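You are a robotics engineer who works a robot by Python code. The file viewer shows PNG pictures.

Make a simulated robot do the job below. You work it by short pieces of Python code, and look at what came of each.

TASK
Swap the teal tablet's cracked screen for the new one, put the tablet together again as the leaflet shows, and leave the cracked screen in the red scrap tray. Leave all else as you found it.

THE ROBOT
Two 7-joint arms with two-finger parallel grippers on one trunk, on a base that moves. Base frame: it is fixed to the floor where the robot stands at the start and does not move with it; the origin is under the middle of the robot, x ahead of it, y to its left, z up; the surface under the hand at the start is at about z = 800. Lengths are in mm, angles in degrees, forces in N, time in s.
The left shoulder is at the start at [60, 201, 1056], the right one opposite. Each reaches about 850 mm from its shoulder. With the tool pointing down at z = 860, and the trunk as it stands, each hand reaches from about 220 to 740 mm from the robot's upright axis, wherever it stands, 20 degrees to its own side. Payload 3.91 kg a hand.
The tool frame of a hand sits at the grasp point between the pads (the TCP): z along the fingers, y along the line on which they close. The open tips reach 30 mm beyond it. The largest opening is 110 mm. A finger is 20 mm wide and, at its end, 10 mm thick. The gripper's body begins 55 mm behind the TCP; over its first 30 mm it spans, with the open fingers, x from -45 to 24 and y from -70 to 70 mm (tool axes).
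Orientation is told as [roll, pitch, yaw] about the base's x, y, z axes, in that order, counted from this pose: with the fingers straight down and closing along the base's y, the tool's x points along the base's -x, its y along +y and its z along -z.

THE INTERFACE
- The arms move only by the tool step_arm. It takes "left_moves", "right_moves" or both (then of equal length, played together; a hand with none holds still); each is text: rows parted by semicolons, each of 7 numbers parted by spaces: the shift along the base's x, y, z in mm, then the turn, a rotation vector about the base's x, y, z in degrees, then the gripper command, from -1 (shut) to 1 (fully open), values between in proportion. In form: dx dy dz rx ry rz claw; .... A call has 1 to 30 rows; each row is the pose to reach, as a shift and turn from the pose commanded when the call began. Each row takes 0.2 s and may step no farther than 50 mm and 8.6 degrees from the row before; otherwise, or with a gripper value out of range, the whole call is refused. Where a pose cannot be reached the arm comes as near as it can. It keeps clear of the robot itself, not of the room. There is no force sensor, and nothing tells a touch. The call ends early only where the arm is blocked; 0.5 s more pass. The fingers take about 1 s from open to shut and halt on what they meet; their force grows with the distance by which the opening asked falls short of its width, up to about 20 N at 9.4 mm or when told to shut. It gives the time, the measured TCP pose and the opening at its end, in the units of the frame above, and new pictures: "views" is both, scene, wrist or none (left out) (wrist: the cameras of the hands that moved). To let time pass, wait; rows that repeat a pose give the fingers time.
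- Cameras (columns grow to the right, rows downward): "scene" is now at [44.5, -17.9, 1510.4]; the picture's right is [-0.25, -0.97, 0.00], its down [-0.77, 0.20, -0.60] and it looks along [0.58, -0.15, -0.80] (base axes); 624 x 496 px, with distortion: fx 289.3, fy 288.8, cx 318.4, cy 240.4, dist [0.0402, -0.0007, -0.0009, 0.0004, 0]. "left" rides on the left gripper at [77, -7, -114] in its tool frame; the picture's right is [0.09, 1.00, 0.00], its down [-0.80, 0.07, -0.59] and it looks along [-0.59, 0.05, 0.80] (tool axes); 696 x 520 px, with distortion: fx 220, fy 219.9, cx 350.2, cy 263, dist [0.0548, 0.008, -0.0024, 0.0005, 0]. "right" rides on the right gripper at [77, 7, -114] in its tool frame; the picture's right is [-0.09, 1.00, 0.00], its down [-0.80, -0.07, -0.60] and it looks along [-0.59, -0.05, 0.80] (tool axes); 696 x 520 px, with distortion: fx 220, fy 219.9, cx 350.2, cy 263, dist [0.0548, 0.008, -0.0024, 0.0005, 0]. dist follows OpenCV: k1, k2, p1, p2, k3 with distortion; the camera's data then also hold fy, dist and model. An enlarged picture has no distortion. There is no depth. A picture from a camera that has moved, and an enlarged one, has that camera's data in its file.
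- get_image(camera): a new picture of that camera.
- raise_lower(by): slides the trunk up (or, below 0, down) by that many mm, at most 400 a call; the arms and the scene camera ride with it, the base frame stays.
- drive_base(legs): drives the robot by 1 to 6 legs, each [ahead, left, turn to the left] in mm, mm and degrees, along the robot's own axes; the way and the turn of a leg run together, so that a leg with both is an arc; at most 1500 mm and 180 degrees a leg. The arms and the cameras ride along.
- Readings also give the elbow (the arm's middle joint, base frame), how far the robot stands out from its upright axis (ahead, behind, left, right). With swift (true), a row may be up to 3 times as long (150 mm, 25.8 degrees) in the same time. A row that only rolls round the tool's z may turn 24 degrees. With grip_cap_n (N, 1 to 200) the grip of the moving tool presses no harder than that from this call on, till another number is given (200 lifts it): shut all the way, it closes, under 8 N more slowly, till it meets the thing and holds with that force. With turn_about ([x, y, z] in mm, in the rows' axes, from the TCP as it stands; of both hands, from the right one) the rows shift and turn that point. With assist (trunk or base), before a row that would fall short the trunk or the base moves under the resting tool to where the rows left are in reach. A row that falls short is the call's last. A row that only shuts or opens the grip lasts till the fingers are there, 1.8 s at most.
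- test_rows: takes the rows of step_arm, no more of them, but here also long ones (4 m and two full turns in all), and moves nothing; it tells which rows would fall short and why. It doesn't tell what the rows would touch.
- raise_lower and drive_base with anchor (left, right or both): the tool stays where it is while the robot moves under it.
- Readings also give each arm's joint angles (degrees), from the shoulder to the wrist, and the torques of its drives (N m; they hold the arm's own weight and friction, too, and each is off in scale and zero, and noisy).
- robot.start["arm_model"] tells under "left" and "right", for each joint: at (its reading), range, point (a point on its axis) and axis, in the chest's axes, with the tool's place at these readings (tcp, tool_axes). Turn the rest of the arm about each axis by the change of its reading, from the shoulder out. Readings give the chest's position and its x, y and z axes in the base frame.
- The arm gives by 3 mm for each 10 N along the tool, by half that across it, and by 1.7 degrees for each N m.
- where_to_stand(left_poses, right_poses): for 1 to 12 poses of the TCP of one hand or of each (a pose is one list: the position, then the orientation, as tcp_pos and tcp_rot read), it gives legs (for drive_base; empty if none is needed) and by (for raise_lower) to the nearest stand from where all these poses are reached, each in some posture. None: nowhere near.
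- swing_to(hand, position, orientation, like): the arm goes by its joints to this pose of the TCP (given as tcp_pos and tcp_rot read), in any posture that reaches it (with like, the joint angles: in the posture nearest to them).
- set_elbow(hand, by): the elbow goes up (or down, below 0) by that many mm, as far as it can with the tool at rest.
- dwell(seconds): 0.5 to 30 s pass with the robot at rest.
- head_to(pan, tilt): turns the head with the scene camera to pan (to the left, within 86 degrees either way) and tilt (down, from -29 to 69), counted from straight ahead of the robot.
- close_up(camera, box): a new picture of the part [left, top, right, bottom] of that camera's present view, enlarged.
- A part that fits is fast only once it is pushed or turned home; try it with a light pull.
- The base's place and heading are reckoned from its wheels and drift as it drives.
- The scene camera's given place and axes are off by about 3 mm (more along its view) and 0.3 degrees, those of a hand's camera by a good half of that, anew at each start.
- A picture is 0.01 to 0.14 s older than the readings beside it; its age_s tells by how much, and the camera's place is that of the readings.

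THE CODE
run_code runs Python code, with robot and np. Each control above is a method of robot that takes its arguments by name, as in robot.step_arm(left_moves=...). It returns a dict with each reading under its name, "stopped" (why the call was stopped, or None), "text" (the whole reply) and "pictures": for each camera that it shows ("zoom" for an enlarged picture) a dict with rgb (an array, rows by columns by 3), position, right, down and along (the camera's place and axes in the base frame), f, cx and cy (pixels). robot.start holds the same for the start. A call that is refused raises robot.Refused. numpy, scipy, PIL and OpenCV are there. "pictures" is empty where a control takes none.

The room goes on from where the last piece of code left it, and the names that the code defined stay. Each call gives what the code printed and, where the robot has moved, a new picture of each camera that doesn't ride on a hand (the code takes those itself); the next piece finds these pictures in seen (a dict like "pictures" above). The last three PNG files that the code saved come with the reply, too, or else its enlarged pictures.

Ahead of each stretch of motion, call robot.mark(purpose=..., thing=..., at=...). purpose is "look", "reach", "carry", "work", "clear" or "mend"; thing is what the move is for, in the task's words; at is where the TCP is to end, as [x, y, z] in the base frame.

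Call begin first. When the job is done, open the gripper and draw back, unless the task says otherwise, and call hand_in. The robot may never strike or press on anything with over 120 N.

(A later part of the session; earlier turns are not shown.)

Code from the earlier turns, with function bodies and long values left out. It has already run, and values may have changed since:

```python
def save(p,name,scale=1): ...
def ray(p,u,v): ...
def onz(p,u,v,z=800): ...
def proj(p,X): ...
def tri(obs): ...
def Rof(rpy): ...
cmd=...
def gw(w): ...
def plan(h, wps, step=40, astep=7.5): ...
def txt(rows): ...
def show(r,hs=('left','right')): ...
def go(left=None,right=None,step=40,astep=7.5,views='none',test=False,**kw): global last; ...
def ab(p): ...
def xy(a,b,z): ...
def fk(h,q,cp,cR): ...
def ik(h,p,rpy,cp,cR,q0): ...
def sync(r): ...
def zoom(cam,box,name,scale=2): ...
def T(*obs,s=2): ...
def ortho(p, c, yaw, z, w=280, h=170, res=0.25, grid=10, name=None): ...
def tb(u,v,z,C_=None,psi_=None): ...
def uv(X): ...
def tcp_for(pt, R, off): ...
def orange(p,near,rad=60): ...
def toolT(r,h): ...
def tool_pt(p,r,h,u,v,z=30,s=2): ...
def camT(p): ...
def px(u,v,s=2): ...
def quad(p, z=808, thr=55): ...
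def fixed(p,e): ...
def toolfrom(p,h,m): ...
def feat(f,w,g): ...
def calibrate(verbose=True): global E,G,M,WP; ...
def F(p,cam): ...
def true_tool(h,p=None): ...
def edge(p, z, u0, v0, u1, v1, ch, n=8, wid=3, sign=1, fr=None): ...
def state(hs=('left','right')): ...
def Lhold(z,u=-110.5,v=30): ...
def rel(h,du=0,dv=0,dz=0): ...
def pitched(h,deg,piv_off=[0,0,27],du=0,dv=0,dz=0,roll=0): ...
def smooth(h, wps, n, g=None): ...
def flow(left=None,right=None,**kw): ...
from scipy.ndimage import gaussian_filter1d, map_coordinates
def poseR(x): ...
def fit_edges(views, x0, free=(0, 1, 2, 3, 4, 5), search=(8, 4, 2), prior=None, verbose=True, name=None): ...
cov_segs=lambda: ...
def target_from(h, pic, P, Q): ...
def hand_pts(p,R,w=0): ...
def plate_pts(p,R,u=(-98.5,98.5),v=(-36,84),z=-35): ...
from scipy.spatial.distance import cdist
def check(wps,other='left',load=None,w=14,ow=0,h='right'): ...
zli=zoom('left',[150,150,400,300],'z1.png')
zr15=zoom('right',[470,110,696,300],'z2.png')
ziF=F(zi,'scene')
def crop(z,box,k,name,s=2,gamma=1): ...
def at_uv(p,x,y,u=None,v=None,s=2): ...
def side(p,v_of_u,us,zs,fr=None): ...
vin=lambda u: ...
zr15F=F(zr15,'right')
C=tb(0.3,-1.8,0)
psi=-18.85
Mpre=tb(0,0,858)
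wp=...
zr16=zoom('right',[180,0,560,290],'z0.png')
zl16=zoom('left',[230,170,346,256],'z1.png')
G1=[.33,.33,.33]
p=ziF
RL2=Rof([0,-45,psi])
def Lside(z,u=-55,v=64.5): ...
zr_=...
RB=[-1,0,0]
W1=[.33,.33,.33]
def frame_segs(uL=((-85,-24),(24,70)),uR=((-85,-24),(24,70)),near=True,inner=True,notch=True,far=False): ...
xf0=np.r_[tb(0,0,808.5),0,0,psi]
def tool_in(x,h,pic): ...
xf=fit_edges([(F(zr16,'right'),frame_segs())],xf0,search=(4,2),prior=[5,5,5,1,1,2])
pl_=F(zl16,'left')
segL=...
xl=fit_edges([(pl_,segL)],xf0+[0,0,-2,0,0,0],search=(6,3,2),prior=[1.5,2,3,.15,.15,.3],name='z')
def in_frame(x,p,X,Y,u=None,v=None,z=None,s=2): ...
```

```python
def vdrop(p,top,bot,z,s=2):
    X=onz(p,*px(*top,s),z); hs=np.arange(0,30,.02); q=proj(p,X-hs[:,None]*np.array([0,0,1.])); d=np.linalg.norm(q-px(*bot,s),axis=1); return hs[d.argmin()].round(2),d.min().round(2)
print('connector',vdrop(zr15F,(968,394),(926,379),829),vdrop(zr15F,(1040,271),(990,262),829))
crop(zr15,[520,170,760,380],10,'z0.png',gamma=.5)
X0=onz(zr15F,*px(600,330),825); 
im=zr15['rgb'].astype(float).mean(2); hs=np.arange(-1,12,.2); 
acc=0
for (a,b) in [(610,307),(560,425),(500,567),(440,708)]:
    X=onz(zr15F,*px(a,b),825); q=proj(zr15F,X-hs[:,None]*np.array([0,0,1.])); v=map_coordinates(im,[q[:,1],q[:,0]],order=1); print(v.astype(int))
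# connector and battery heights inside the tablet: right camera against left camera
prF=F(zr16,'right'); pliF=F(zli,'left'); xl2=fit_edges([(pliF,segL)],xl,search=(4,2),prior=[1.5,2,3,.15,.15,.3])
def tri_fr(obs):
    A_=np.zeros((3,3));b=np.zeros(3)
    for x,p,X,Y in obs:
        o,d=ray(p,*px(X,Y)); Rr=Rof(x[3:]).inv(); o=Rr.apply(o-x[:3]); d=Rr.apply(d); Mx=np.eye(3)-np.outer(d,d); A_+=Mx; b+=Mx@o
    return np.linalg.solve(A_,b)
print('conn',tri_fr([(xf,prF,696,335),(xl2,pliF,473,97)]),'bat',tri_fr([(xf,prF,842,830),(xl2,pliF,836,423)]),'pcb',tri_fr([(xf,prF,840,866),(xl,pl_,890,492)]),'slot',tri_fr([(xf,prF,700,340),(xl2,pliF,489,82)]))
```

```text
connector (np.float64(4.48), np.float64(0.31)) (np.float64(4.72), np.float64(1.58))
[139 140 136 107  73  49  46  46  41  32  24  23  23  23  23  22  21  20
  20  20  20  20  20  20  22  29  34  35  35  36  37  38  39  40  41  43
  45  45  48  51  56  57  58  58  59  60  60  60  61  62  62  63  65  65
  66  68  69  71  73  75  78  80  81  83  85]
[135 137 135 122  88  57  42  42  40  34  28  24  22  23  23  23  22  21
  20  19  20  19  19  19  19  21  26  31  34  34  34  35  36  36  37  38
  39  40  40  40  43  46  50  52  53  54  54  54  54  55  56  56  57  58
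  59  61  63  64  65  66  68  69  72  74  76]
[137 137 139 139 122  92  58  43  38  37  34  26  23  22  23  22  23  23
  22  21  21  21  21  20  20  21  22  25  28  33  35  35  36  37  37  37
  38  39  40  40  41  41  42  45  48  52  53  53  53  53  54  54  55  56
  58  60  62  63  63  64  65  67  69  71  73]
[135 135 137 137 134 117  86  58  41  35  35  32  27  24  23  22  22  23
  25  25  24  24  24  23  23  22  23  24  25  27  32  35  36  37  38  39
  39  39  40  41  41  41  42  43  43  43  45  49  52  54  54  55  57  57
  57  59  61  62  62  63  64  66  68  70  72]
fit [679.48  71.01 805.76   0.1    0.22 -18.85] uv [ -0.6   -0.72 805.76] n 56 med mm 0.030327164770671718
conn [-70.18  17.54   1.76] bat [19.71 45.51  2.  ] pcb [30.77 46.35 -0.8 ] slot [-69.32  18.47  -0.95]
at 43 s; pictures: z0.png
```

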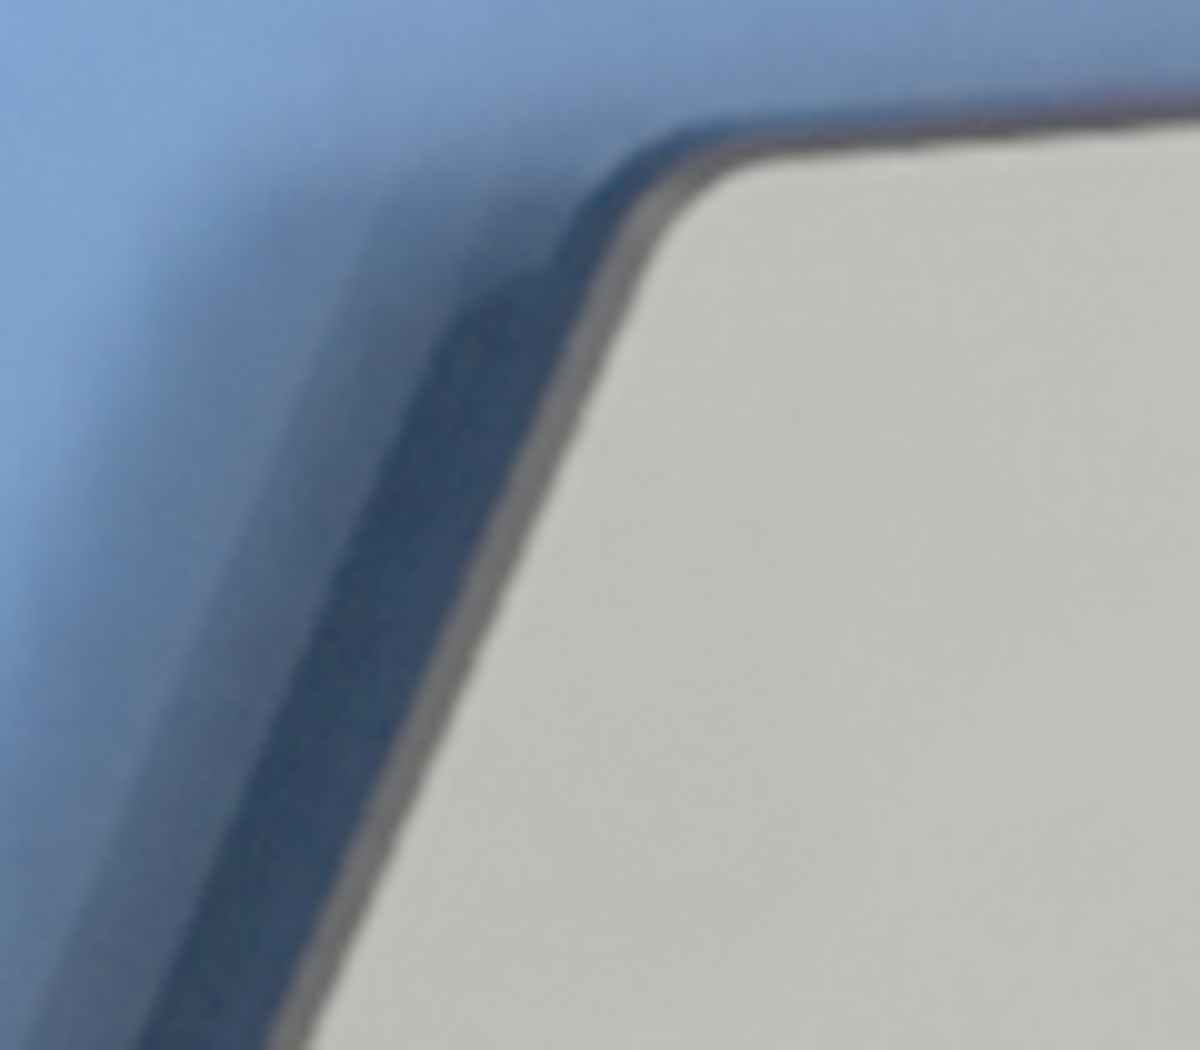

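```python
def goto_in(x,h,pic,uvz,rpy=(0,0,0)):
    Rr=Rof(x[3:]); return target_from(h,pic,x[:3]+Rr.apply(uvz),Rr*Rof(rpy))
P,Q=goto_in(xf,'right',zr16,[0,0,28.0]); print(uv(P),Q.as_euler('xyz',degrees=True))
robot.mark(purpose='reach',thing="teal tablet's mid plate",at=P.tolist())
r=go(right=[(P+[0,0,10],Q,1,2),(P+[0,0,3],None,None,1),(P,None,None,2)],left=[(Lside(826,v=88),RL2,-1,3)]); state()
def look_notch(x0r,x0l,tag=''):
    global zr_,zl_
    zr_=zoom('right',[180,0,560,290],'z0.png')
    xr_=fit_edges([(F(zr_,'right'),frame_segs(uL=((-85,-24),),uR=((-85,-24),),notch=False)+[((-20,s*56.5-1.5,0),(-20,s*56.5+1.5,0),W1,1) for s in (1,-1)])],x0r,search=(4,2),prior=[5,5,5,.3,.3,2]); print('tool in frame',tool_in(xr_,'right',zr_))
    p=robot.get_image(camera='left')['pictures']['left']; c=proj(p,[tb(-5,50,806)])[0]
    zl_=zoom('left',[c[0]-58,c[1]-43,c[0]+58,c[1]+43],'z1.png')
    return xr_
xf2=look_notch(xf,xl)
```

```text
[  0.93  -1.08 836.95] [ -0.17   0.4  -18.85]
left [643.4 176.7 851.7] [  0.  -44.9 -18.4] w 0.1 cmd [643.27 177.12 854.28] elb [511.9, 322.2, 1290.5] 
  j [11.8, 37.9, -0.4, 136.8, 8.9, -43.8, -27.8] tq [-4.46, -11.0, 3.93, -1.81, -0.02, -0.8, 0.12]
right [679.1  69.9 835.1] [ -0.3  -0.2 -18.8] w 108.9 cmd [680.8   70.18 836.95] elb [428.0, -26.1, 1204.2] 
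  j [-40.8, 76.6, -9.7, 57.5, -7.9, 58.7, 40.8] tq [-6.9, -18.36, 0.15, -4.69, 0.0, 0.18, -0.03]
t 45.4 stopped None
left uvz [-69.71  88.15 851.01] rpy [ -0.1  -45.02 -18.35] dev [-0.56  0.15 -3.28] [-0.08  0.    0.42] w 0.1
right uvz [ -0.65  -1.88 836.84] rpy [ -0.43  -0.15 -18.85] dev [-1.57 -0.8  -0.11] [-0.42 -0.44  0.01] w 108.9
fit [679.38  71.13 808.72  -0.08   0.17 -18.8 ] uv [ -0.72  -0.64 808.72] n 88 med mm 0.015764005905308832
tool in frame (array([-0.01, -1.28, 28.12]), array([-0.35, -0.32, -0.05]))
at 45 s; pictures: scene, z0.png, z1.png
```

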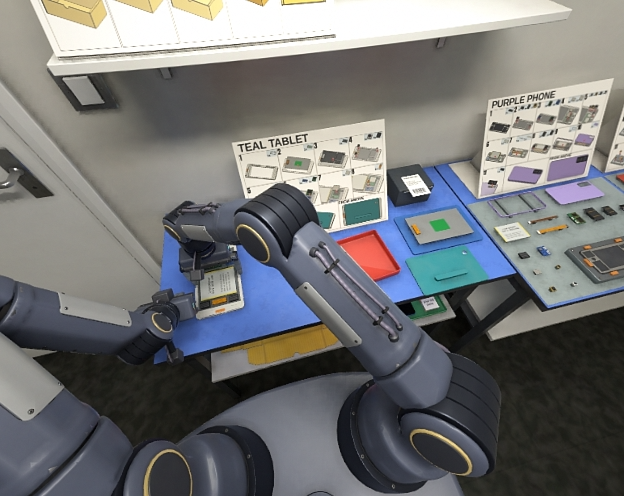

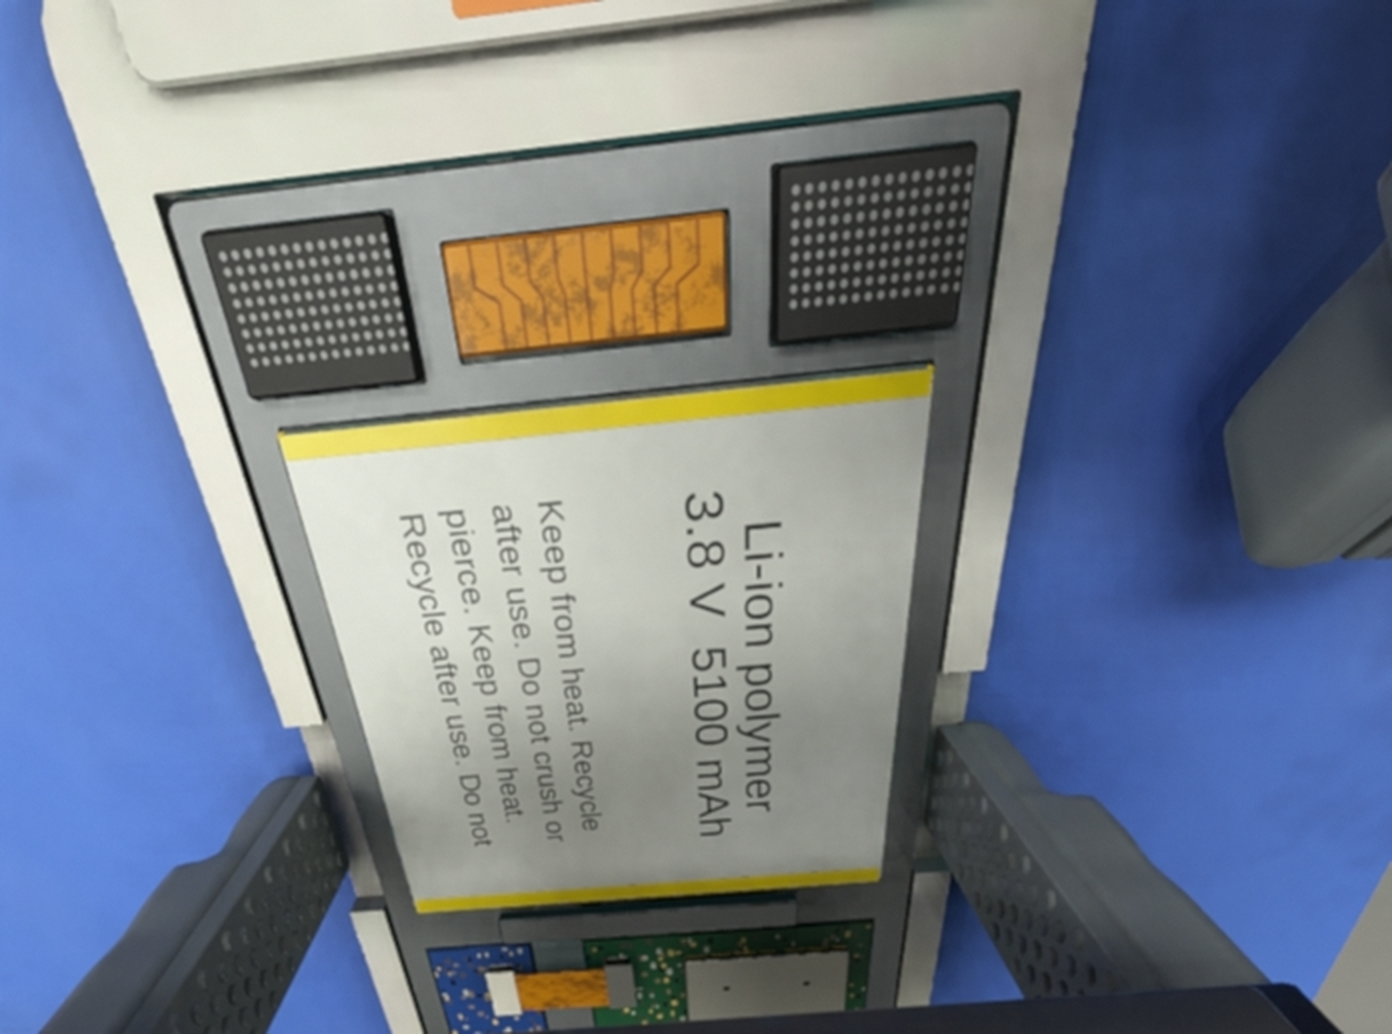

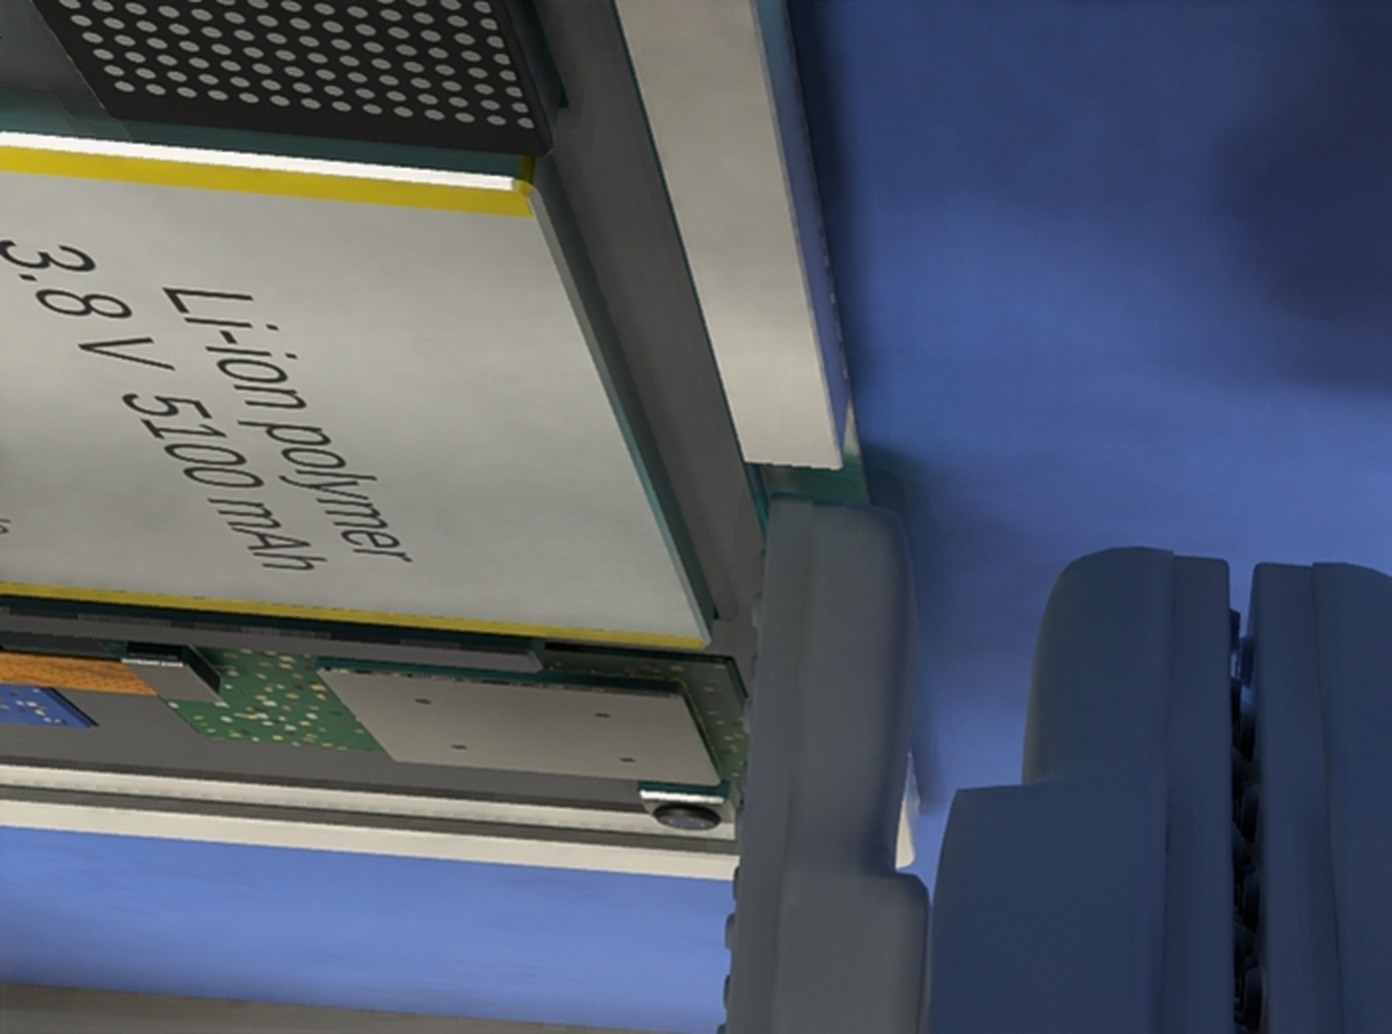

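```python
def left_fit(z,x0,name=None):
    segs=[((-75,53,0),(-22,53,0),W1,1),((-70,60.1,0),(-22,60.1,0),RB,1),((-20,54,0),(-20,59,0),W1,1),((90.1,30,0),(90.1,-35,0),W1,1)]
    return fit_edges([(F(z,'left'),segs)],x0,search=(6,3,2),prior=[1.5,2,3,.15,.15,.3],name=name)
xl3=left_fit(zl_,np.r_[tb(-.6,-1,806.5),0,.15,psi],name='z')
print(in_frame(xl3,F(zl_,'left'),841,468,u=-20),in_frame(xl3,F(zl_,'left'),744,461,u=-20))
for u in (-10,-9.5): print(u,in_frame(xl3,F(zl_,'left'),790,500,u=u),in_frame(xl3,F(zl_,'left'),770,499,u=u))
crop(zl_,[700,420,940,600],10,'z1.png',gamma=.6)
```

```text
fit [680.1   72.4  805.79   0.     0.15 -18.8 ] uv [ -0.46   0.79 805.79] n 43 med mm 0.03564425933650595
[-20.   60.   -0.1] [-20.    53.    -0.01]
-10 [-10.    55.33  -1.07] [-10.    53.82  -1.01]
-9.5 [-9.5  55.27 -1.25] [-9.5  53.75 -1.2 ]
at 45 s; pictures: z0.png, z1.png
```

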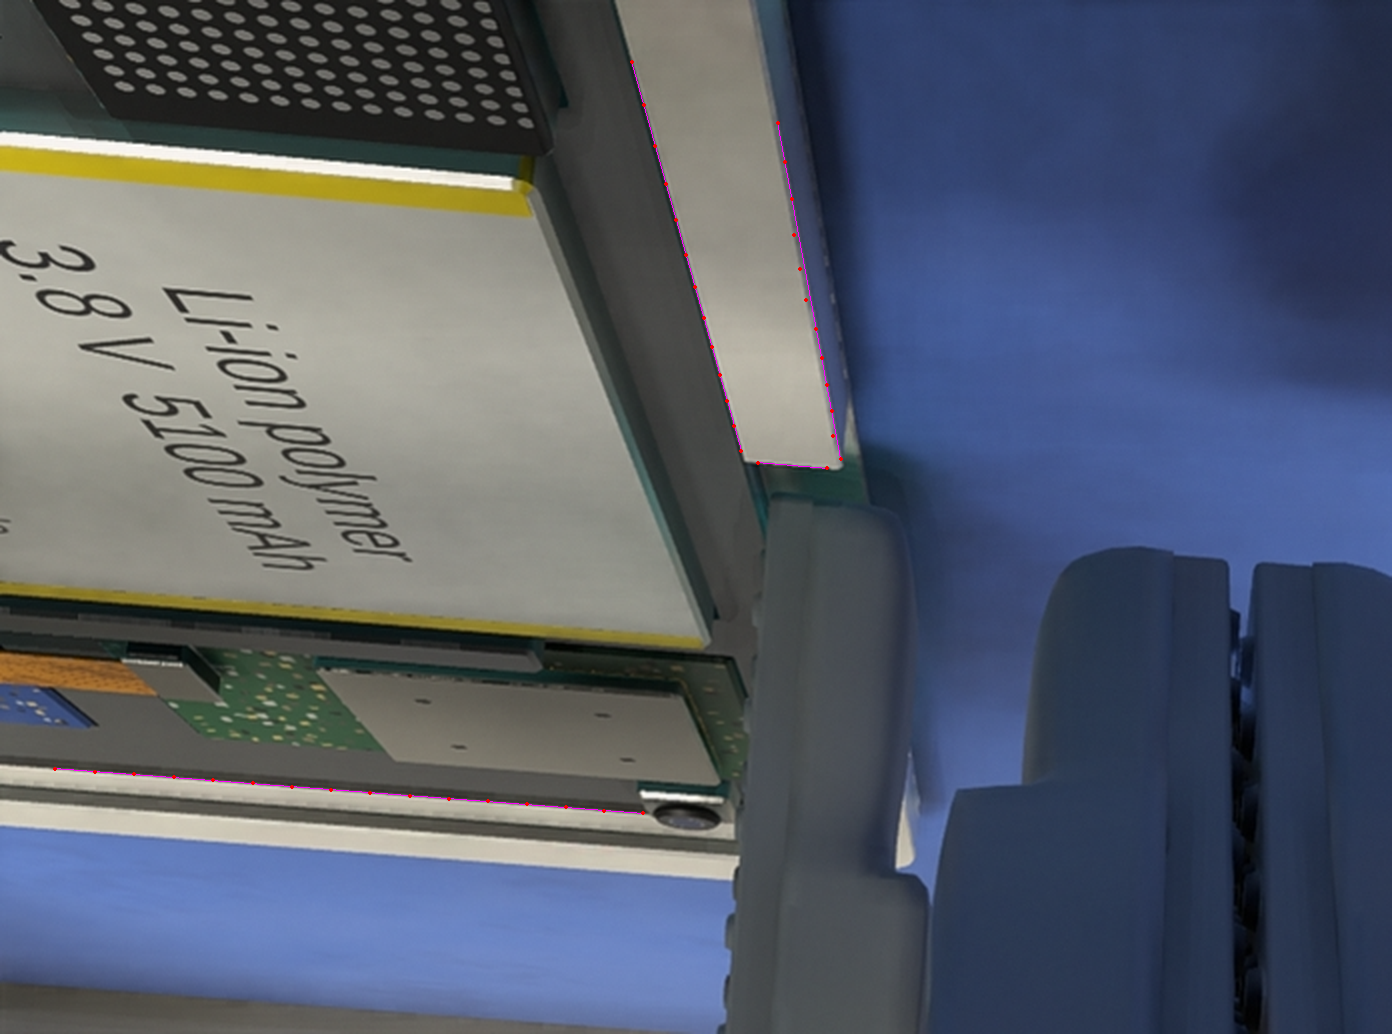

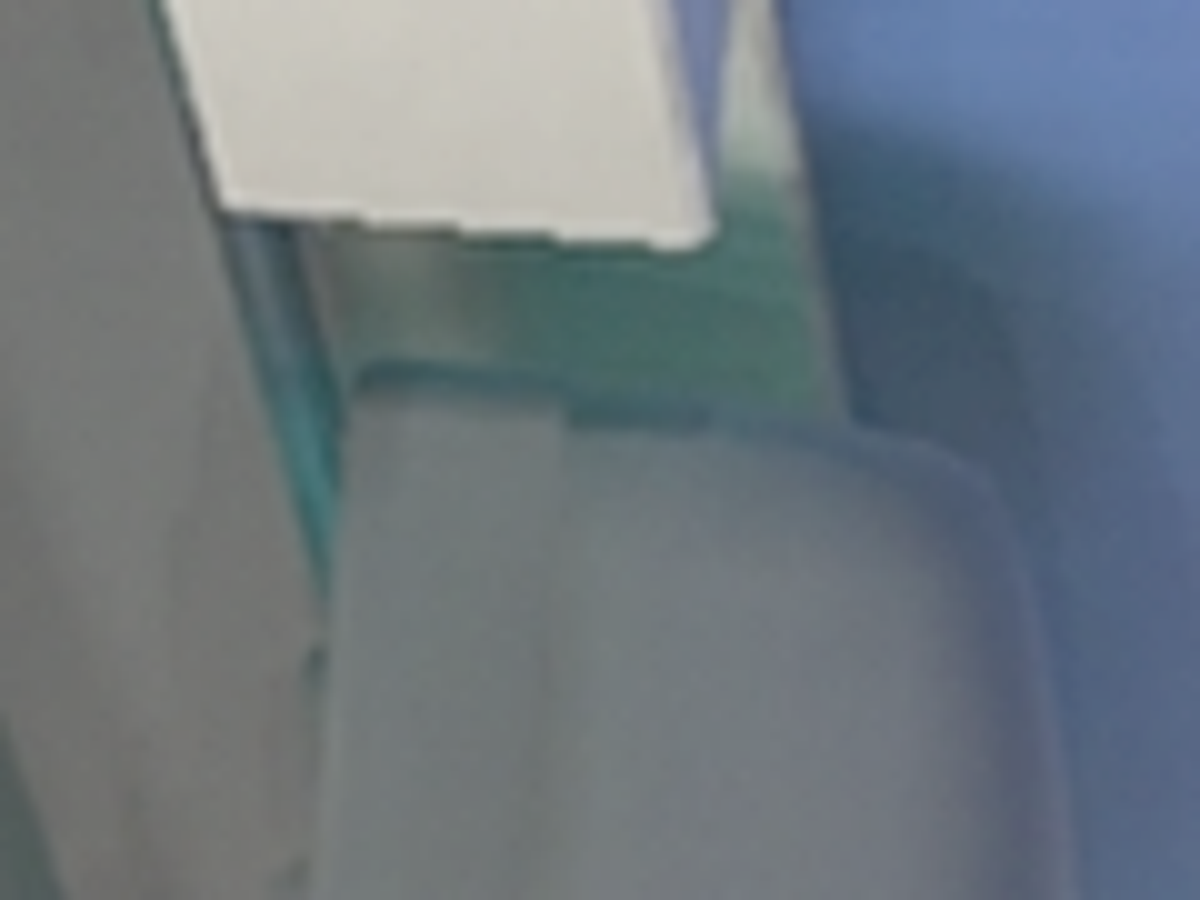

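```python
P,Q=goto_in(xf2,'right',zr_,[0,-0.2,27.45],rpy=(-0.05,-0.1,0))
r=go(right=[(P,Q,1,1)]); state(['right'])
xf2=look_notch(xf2,xl3)
xl3=left_fit(zl_,xl3); crop(zl_,[700,420,940,600],10,'z2.png',gamma=.6)
```

```text
right [680.2  69.8 834.1] [  0.1   0.2 -18.8] w 108.8 cmd [681.15  71.2  836.28] elb [429.0, -30.3, 1201.4] 
  j [-40.4, 76.7, -9.3, 57.3, -7.6, 58.7, 40.4] tq [-6.7, -17.93, 0.58, -4.85, 0.03, 0.3, -0.05]
t 45.9 stopped None
right uvz [ -0.45   0.6  835.15] rpy [  0.09   0.17 -18.93] dev [-1.39  0.6  -1.13] [-0.18 -0.41 -0.13] w 108.8
fit [680.06  73.06 807.81  -0.02   0.2  -18.91] uv [ -0.71   1.41 807.81] n 88 med mm 0.01637269563284077
tool in frame (array([ 0.16, -0.82, 27.34]), array([ 0.12, -0.02, -0.03]))
fit [680.26  72.27 805.72   0.02   0.16 -18.79] uv [ -0.26   0.72 805.72] n 43 med mm 0.023915039662978126
at 46 s; pictures: scene, z0.png, z1.png, z2.png
```

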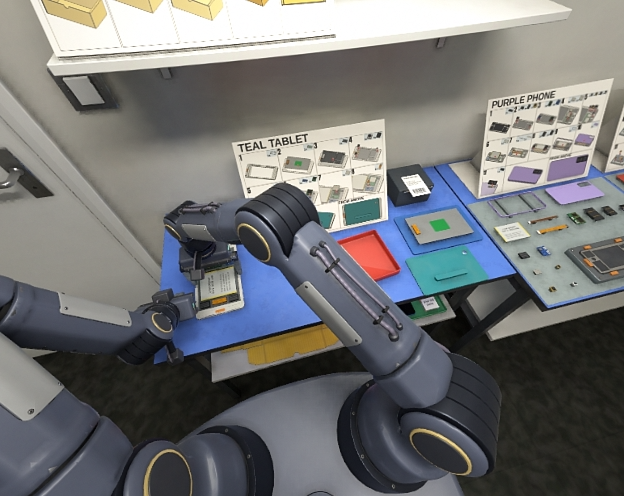

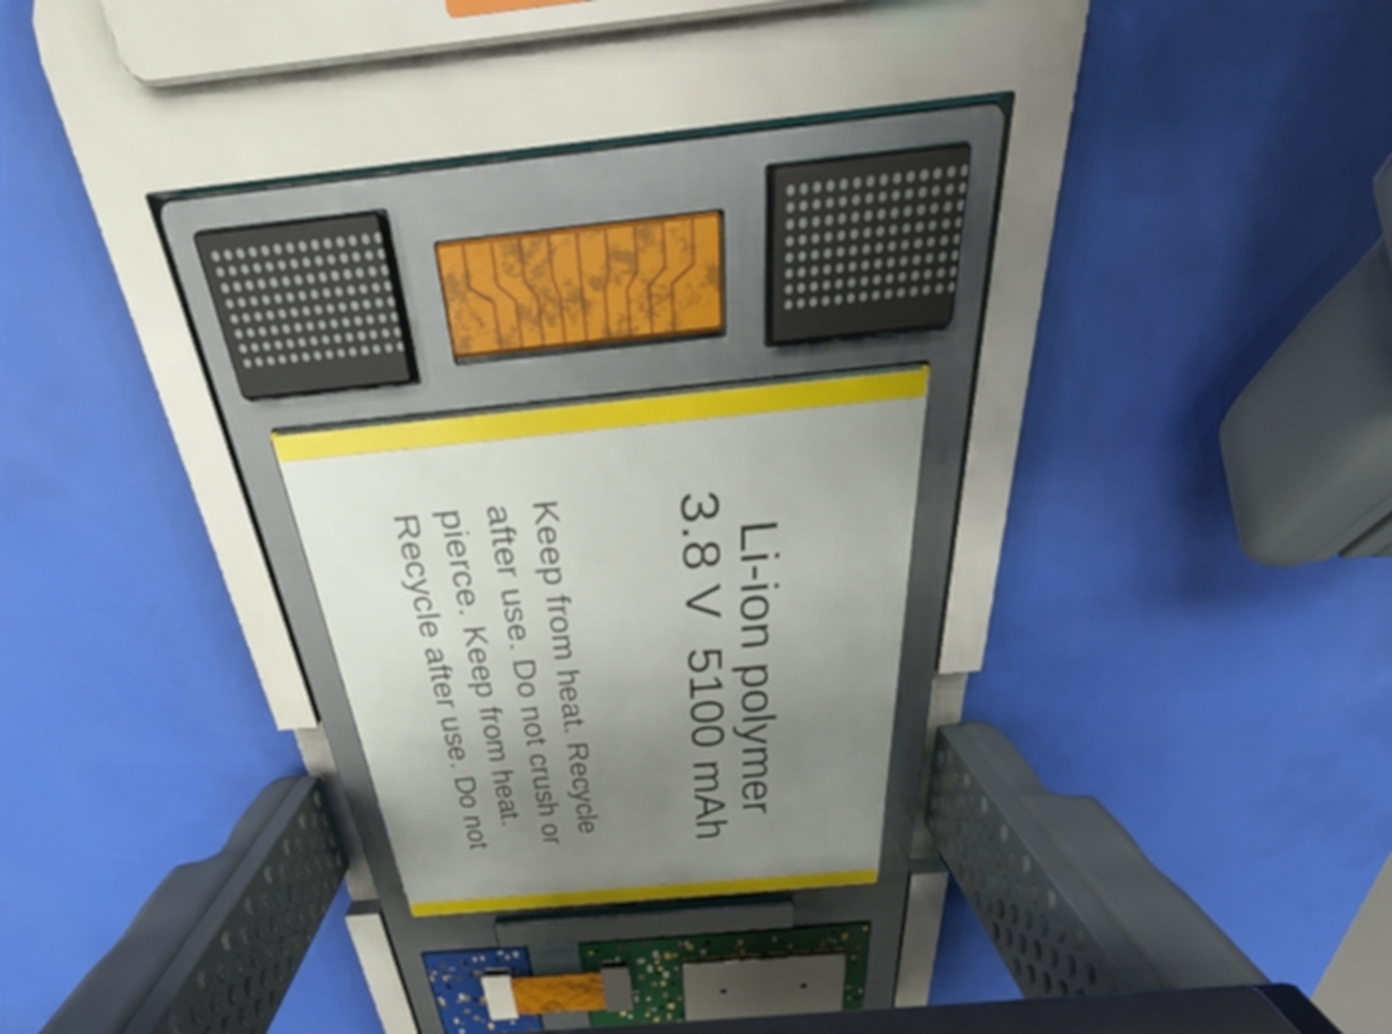

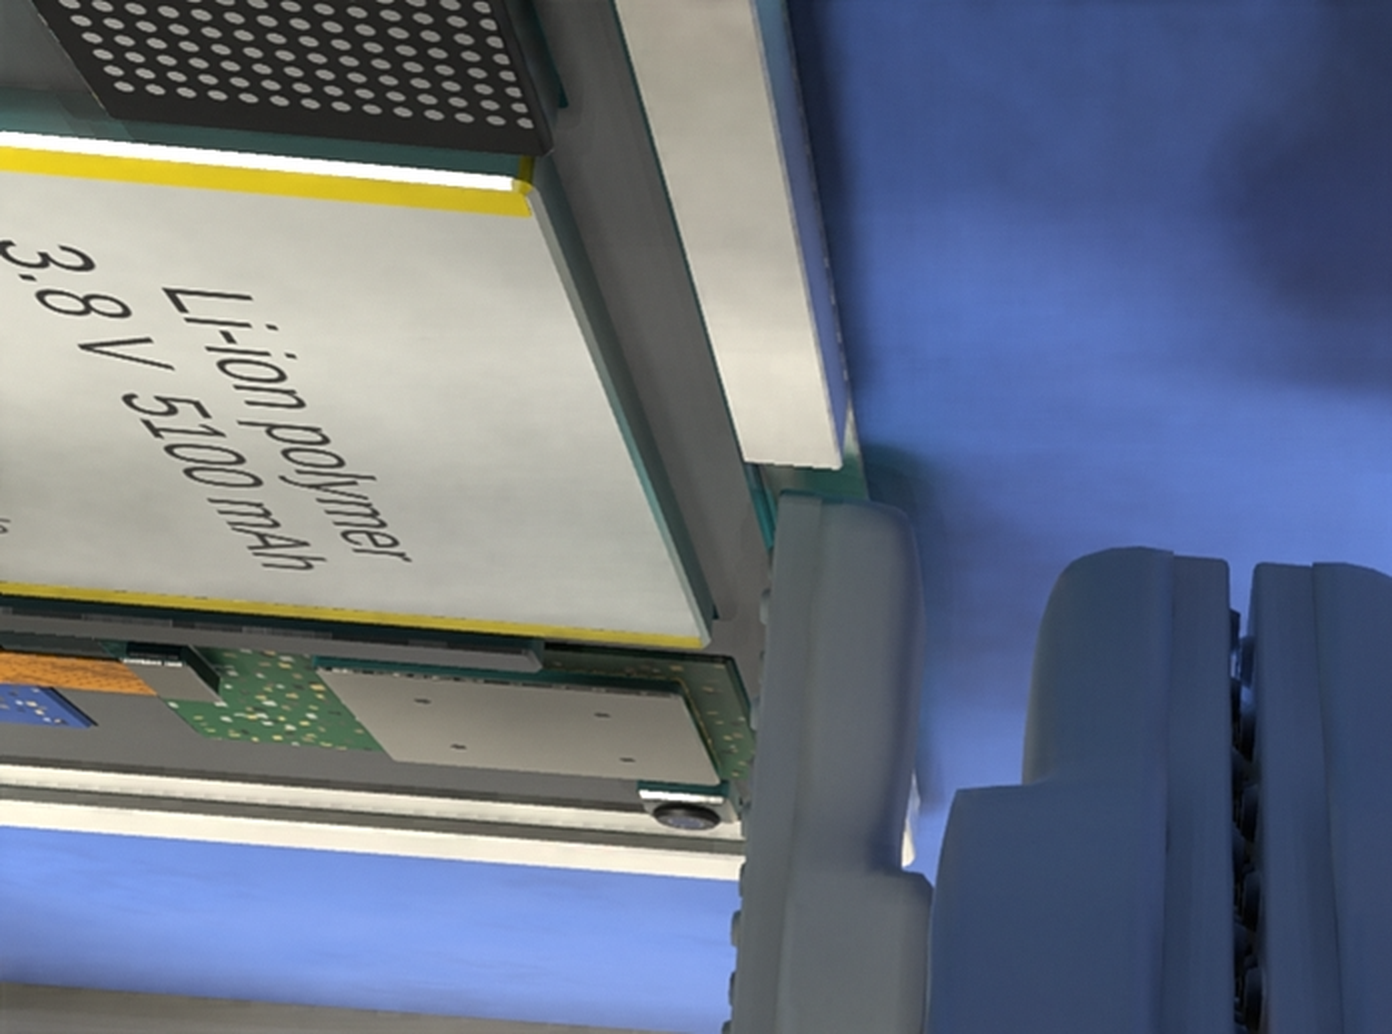

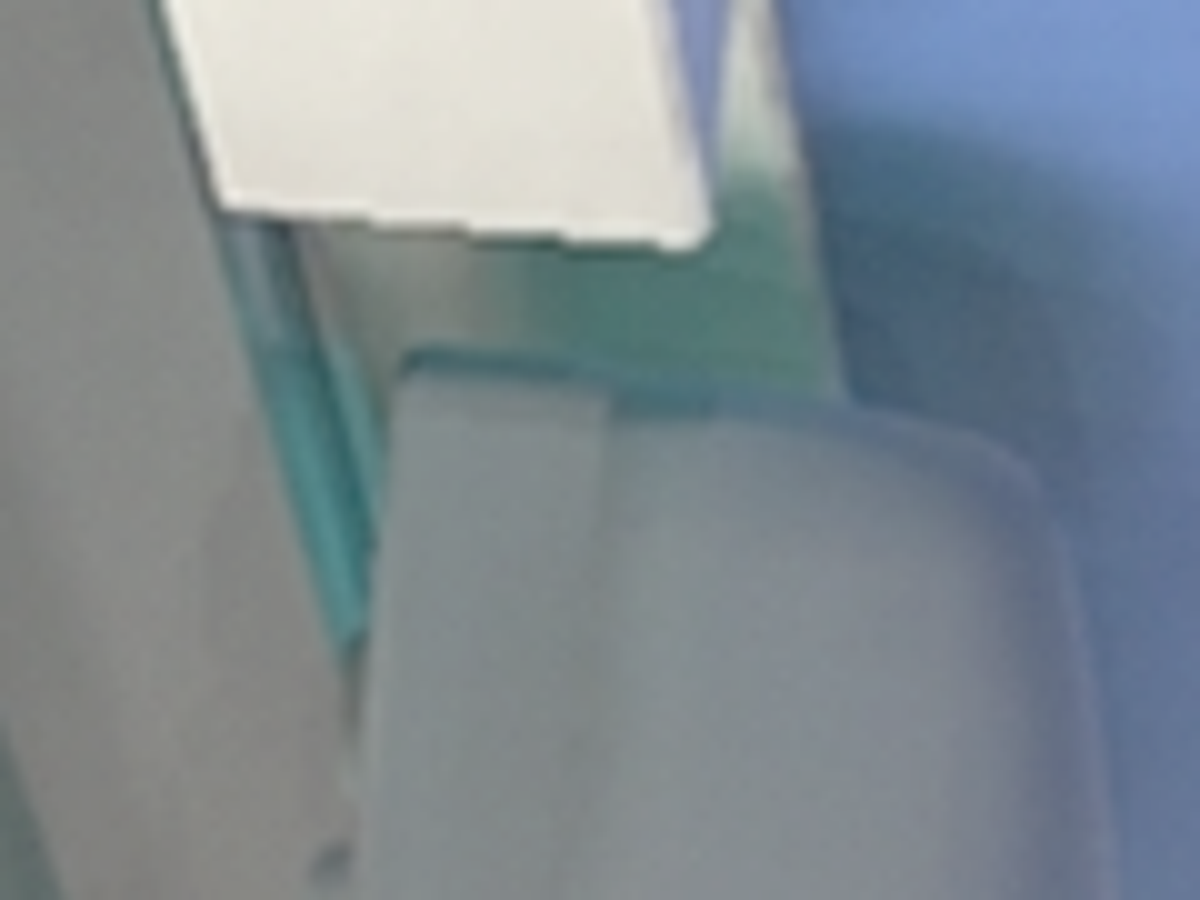

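```python
def left_hold_cmd(xl,pic,z,u=-55,v=64.3):
    Rr=Rof(xl[3:]); Q=Rr*Rof([0,-45,0]); P=tcp_for(xl[:3]+Rr.apply([u,v,z]),Q,[10,0,30]); return target_from('left',pic,P,Q)
Pl,Ql=left_hold_cmd(xl3,zl_,0); print(uv(Pl),uv(cmd['left']['p']))
robot.mark(purpose='work',thing="teal tablet's mid plate",at=cmd['right']['p'].tolist())
r=go(left=[(Pl+[0,0,8]+tb(0,3,0)-tb(0,0,0),Ql,-1,2),(Pl+[0,0,2],None,None,1),(Pl+[0,0,-1],None,None,1),(Pl+tb(1,0,-5)-tb(0,0,0),None,None,2)],right=[(None,None,-1,1)])
state(); xf3=look_notch(xf2,xl3); mid_cmd=dict(cmd['right']); zr_mid0=zr_; xf_mid0=xf3
```

```text
[-68.96  64.85 837.5 ] [-69.14  88.   854.28]
left [636.1 153.2 835.1] [  0.6 -45.  -19.4] w 0.1 cmd [636.91 154.83 832.5 ] elb [528.8, 299.9, 1271.6] 
  j [8.5, 44.1, 0.1, 135.8, 11.9, -48.9, -27.8] tq [-2.36, -7.44, 2.39, -1.63, 0.45, 0.53, 0.14]
right [679.8  70.  833.7] [  0.1   0.5 -18.7] w 104.2 cmd [681.15  71.2  836.28] elb [434.3, -27.0, 1202.0] 
  j [-40.2, 77.0, -9.3, 56.8, -7.5, 59.1, 40.4] tq [-6.55, -18.43, 0.36, -5.01, 0.0, 0.42, -0.11]
t 47.4 stopped None
left uvz [-70.58  64.13 833.74] rpy [  0.61 -45.01 -19.42] dev [-2.62 -0.72  1.24] [ 0.27 -0.29  0.22] w 0.1
right uvz [ -0.45  -0.13 836.06] rpy [  0.02   0.4  -18.85] dev [-1.38 -0.13 -0.22] [-0.18 -0.17 -0.05] w 104.2
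fit [680.12  71.84 809.23   0.06   0.21 -18.93] uv [ -0.26   0.27 809.23] n 78 med mm 0.03827781366034545
tool in frame (array([-0.29, -0.37, 26.84]), array([-0.04,  0.19,  0.08]))
at 47 s; pictures: scene, z0.png, z1.png
```

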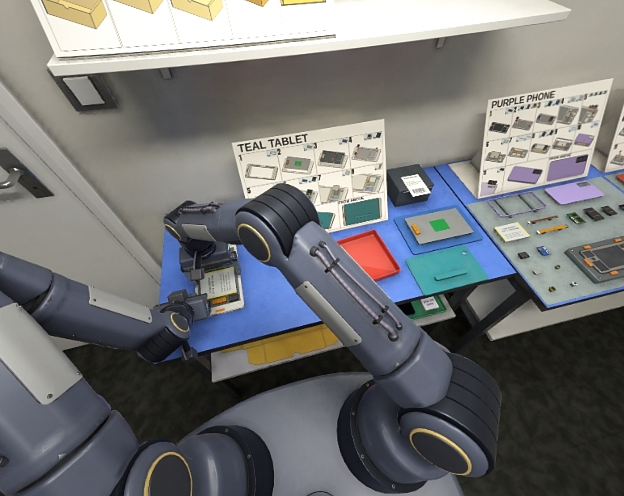

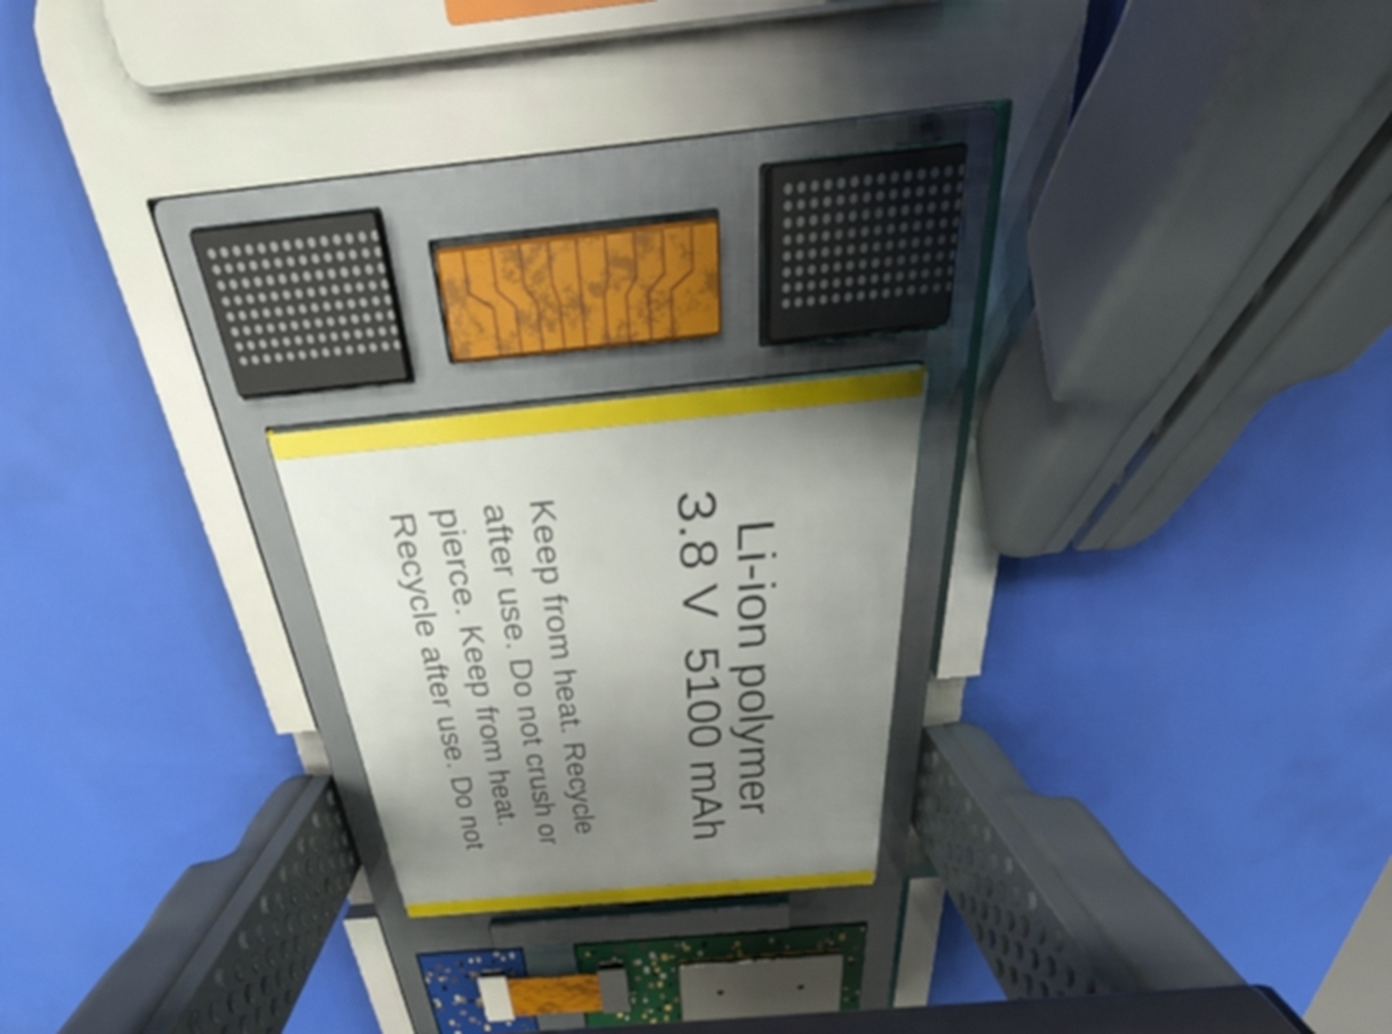

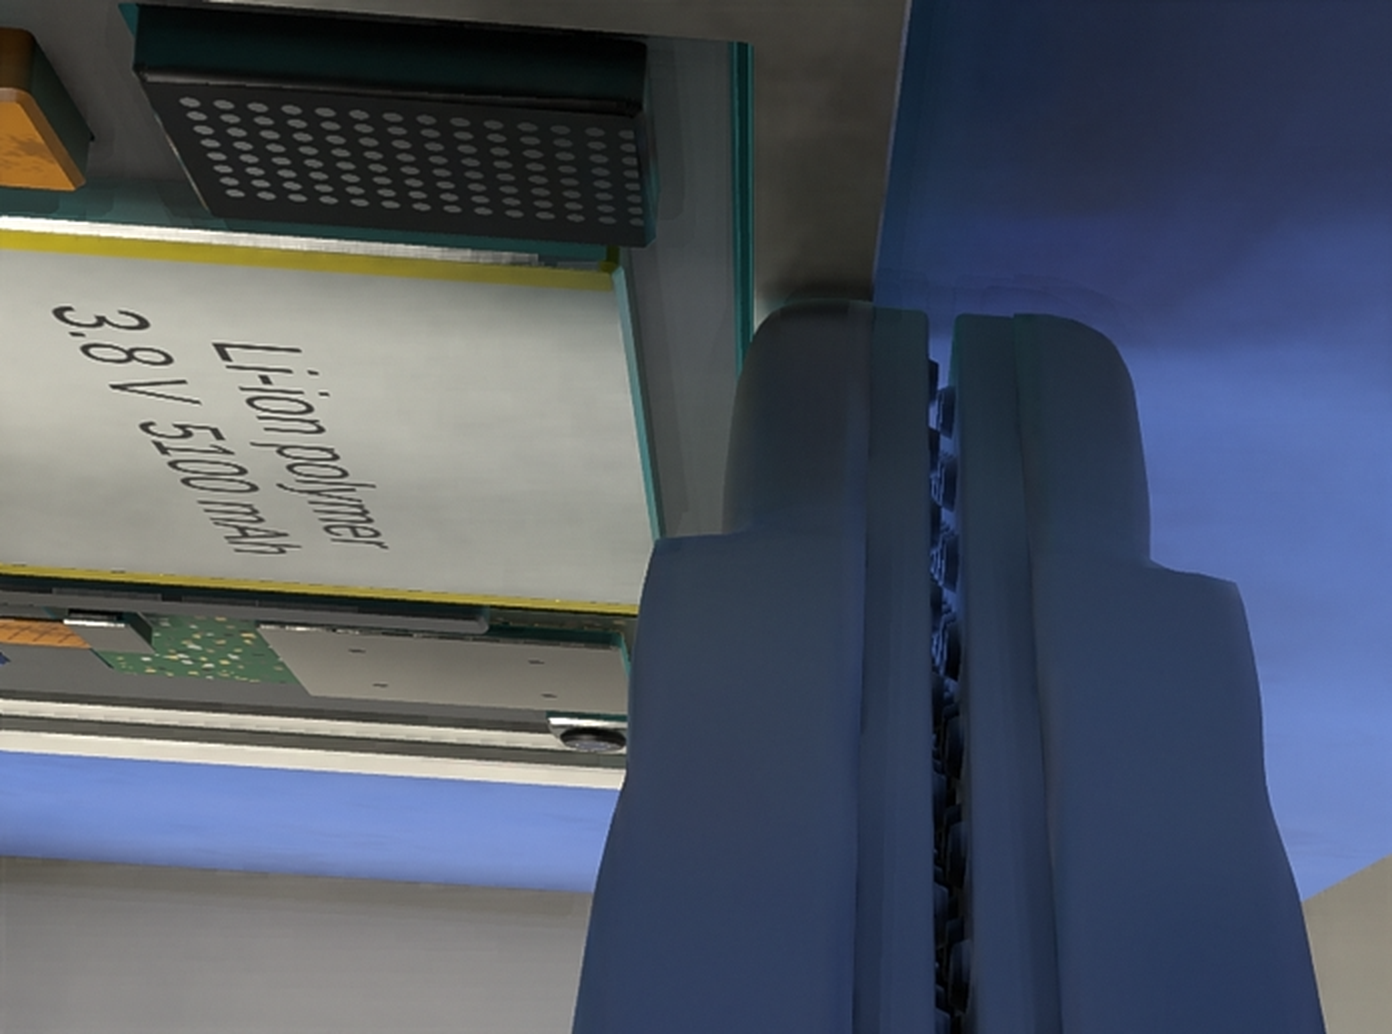

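```python
robot.mark(purpose='work',thing="teal tablet's mid plate",at=rel('right',.5,0,7).tolist())
r=go(right=[(rel('right',.4,0,1),None,None,1),(rel('right',.5,0,7),None,None,3)]); state()
zr17=zoom('right',[180,0,560,290],'z0.png'); zl17=zoom('left',[180,170,380,290],'z1.png')
```

```text
right [679.8  70.8 841.5] [ -0.2   0.1 -18.9] w 26.5 cmd [681.63  71.04 843.28] elb [429.7, -30.1, 1203.5] 
  j [-40.6, 76.4, -9.5, 56.7, -7.7, 59.8, 40.5] tq [-6.82, -19.01, -0.49, -4.48, -0.07, 0.14, 0.0]
t 49.3 stopped None
left uvz [-70.24  64.57 833.74] rpy [  0.61 -45.1  -19.37] dev [-2.28 -0.29  1.24] [ 0.24 -0.37  0.27] w 0.1
right uvz [ -0.24   0.04 842.32] rpy [ -0.22   0.23 -18.9 ] dev [-1.67  0.04 -0.96] [-0.46 -0.26 -0.09] w 26.5
at 49 s; pictures: scene, z0.png, z1.png
```

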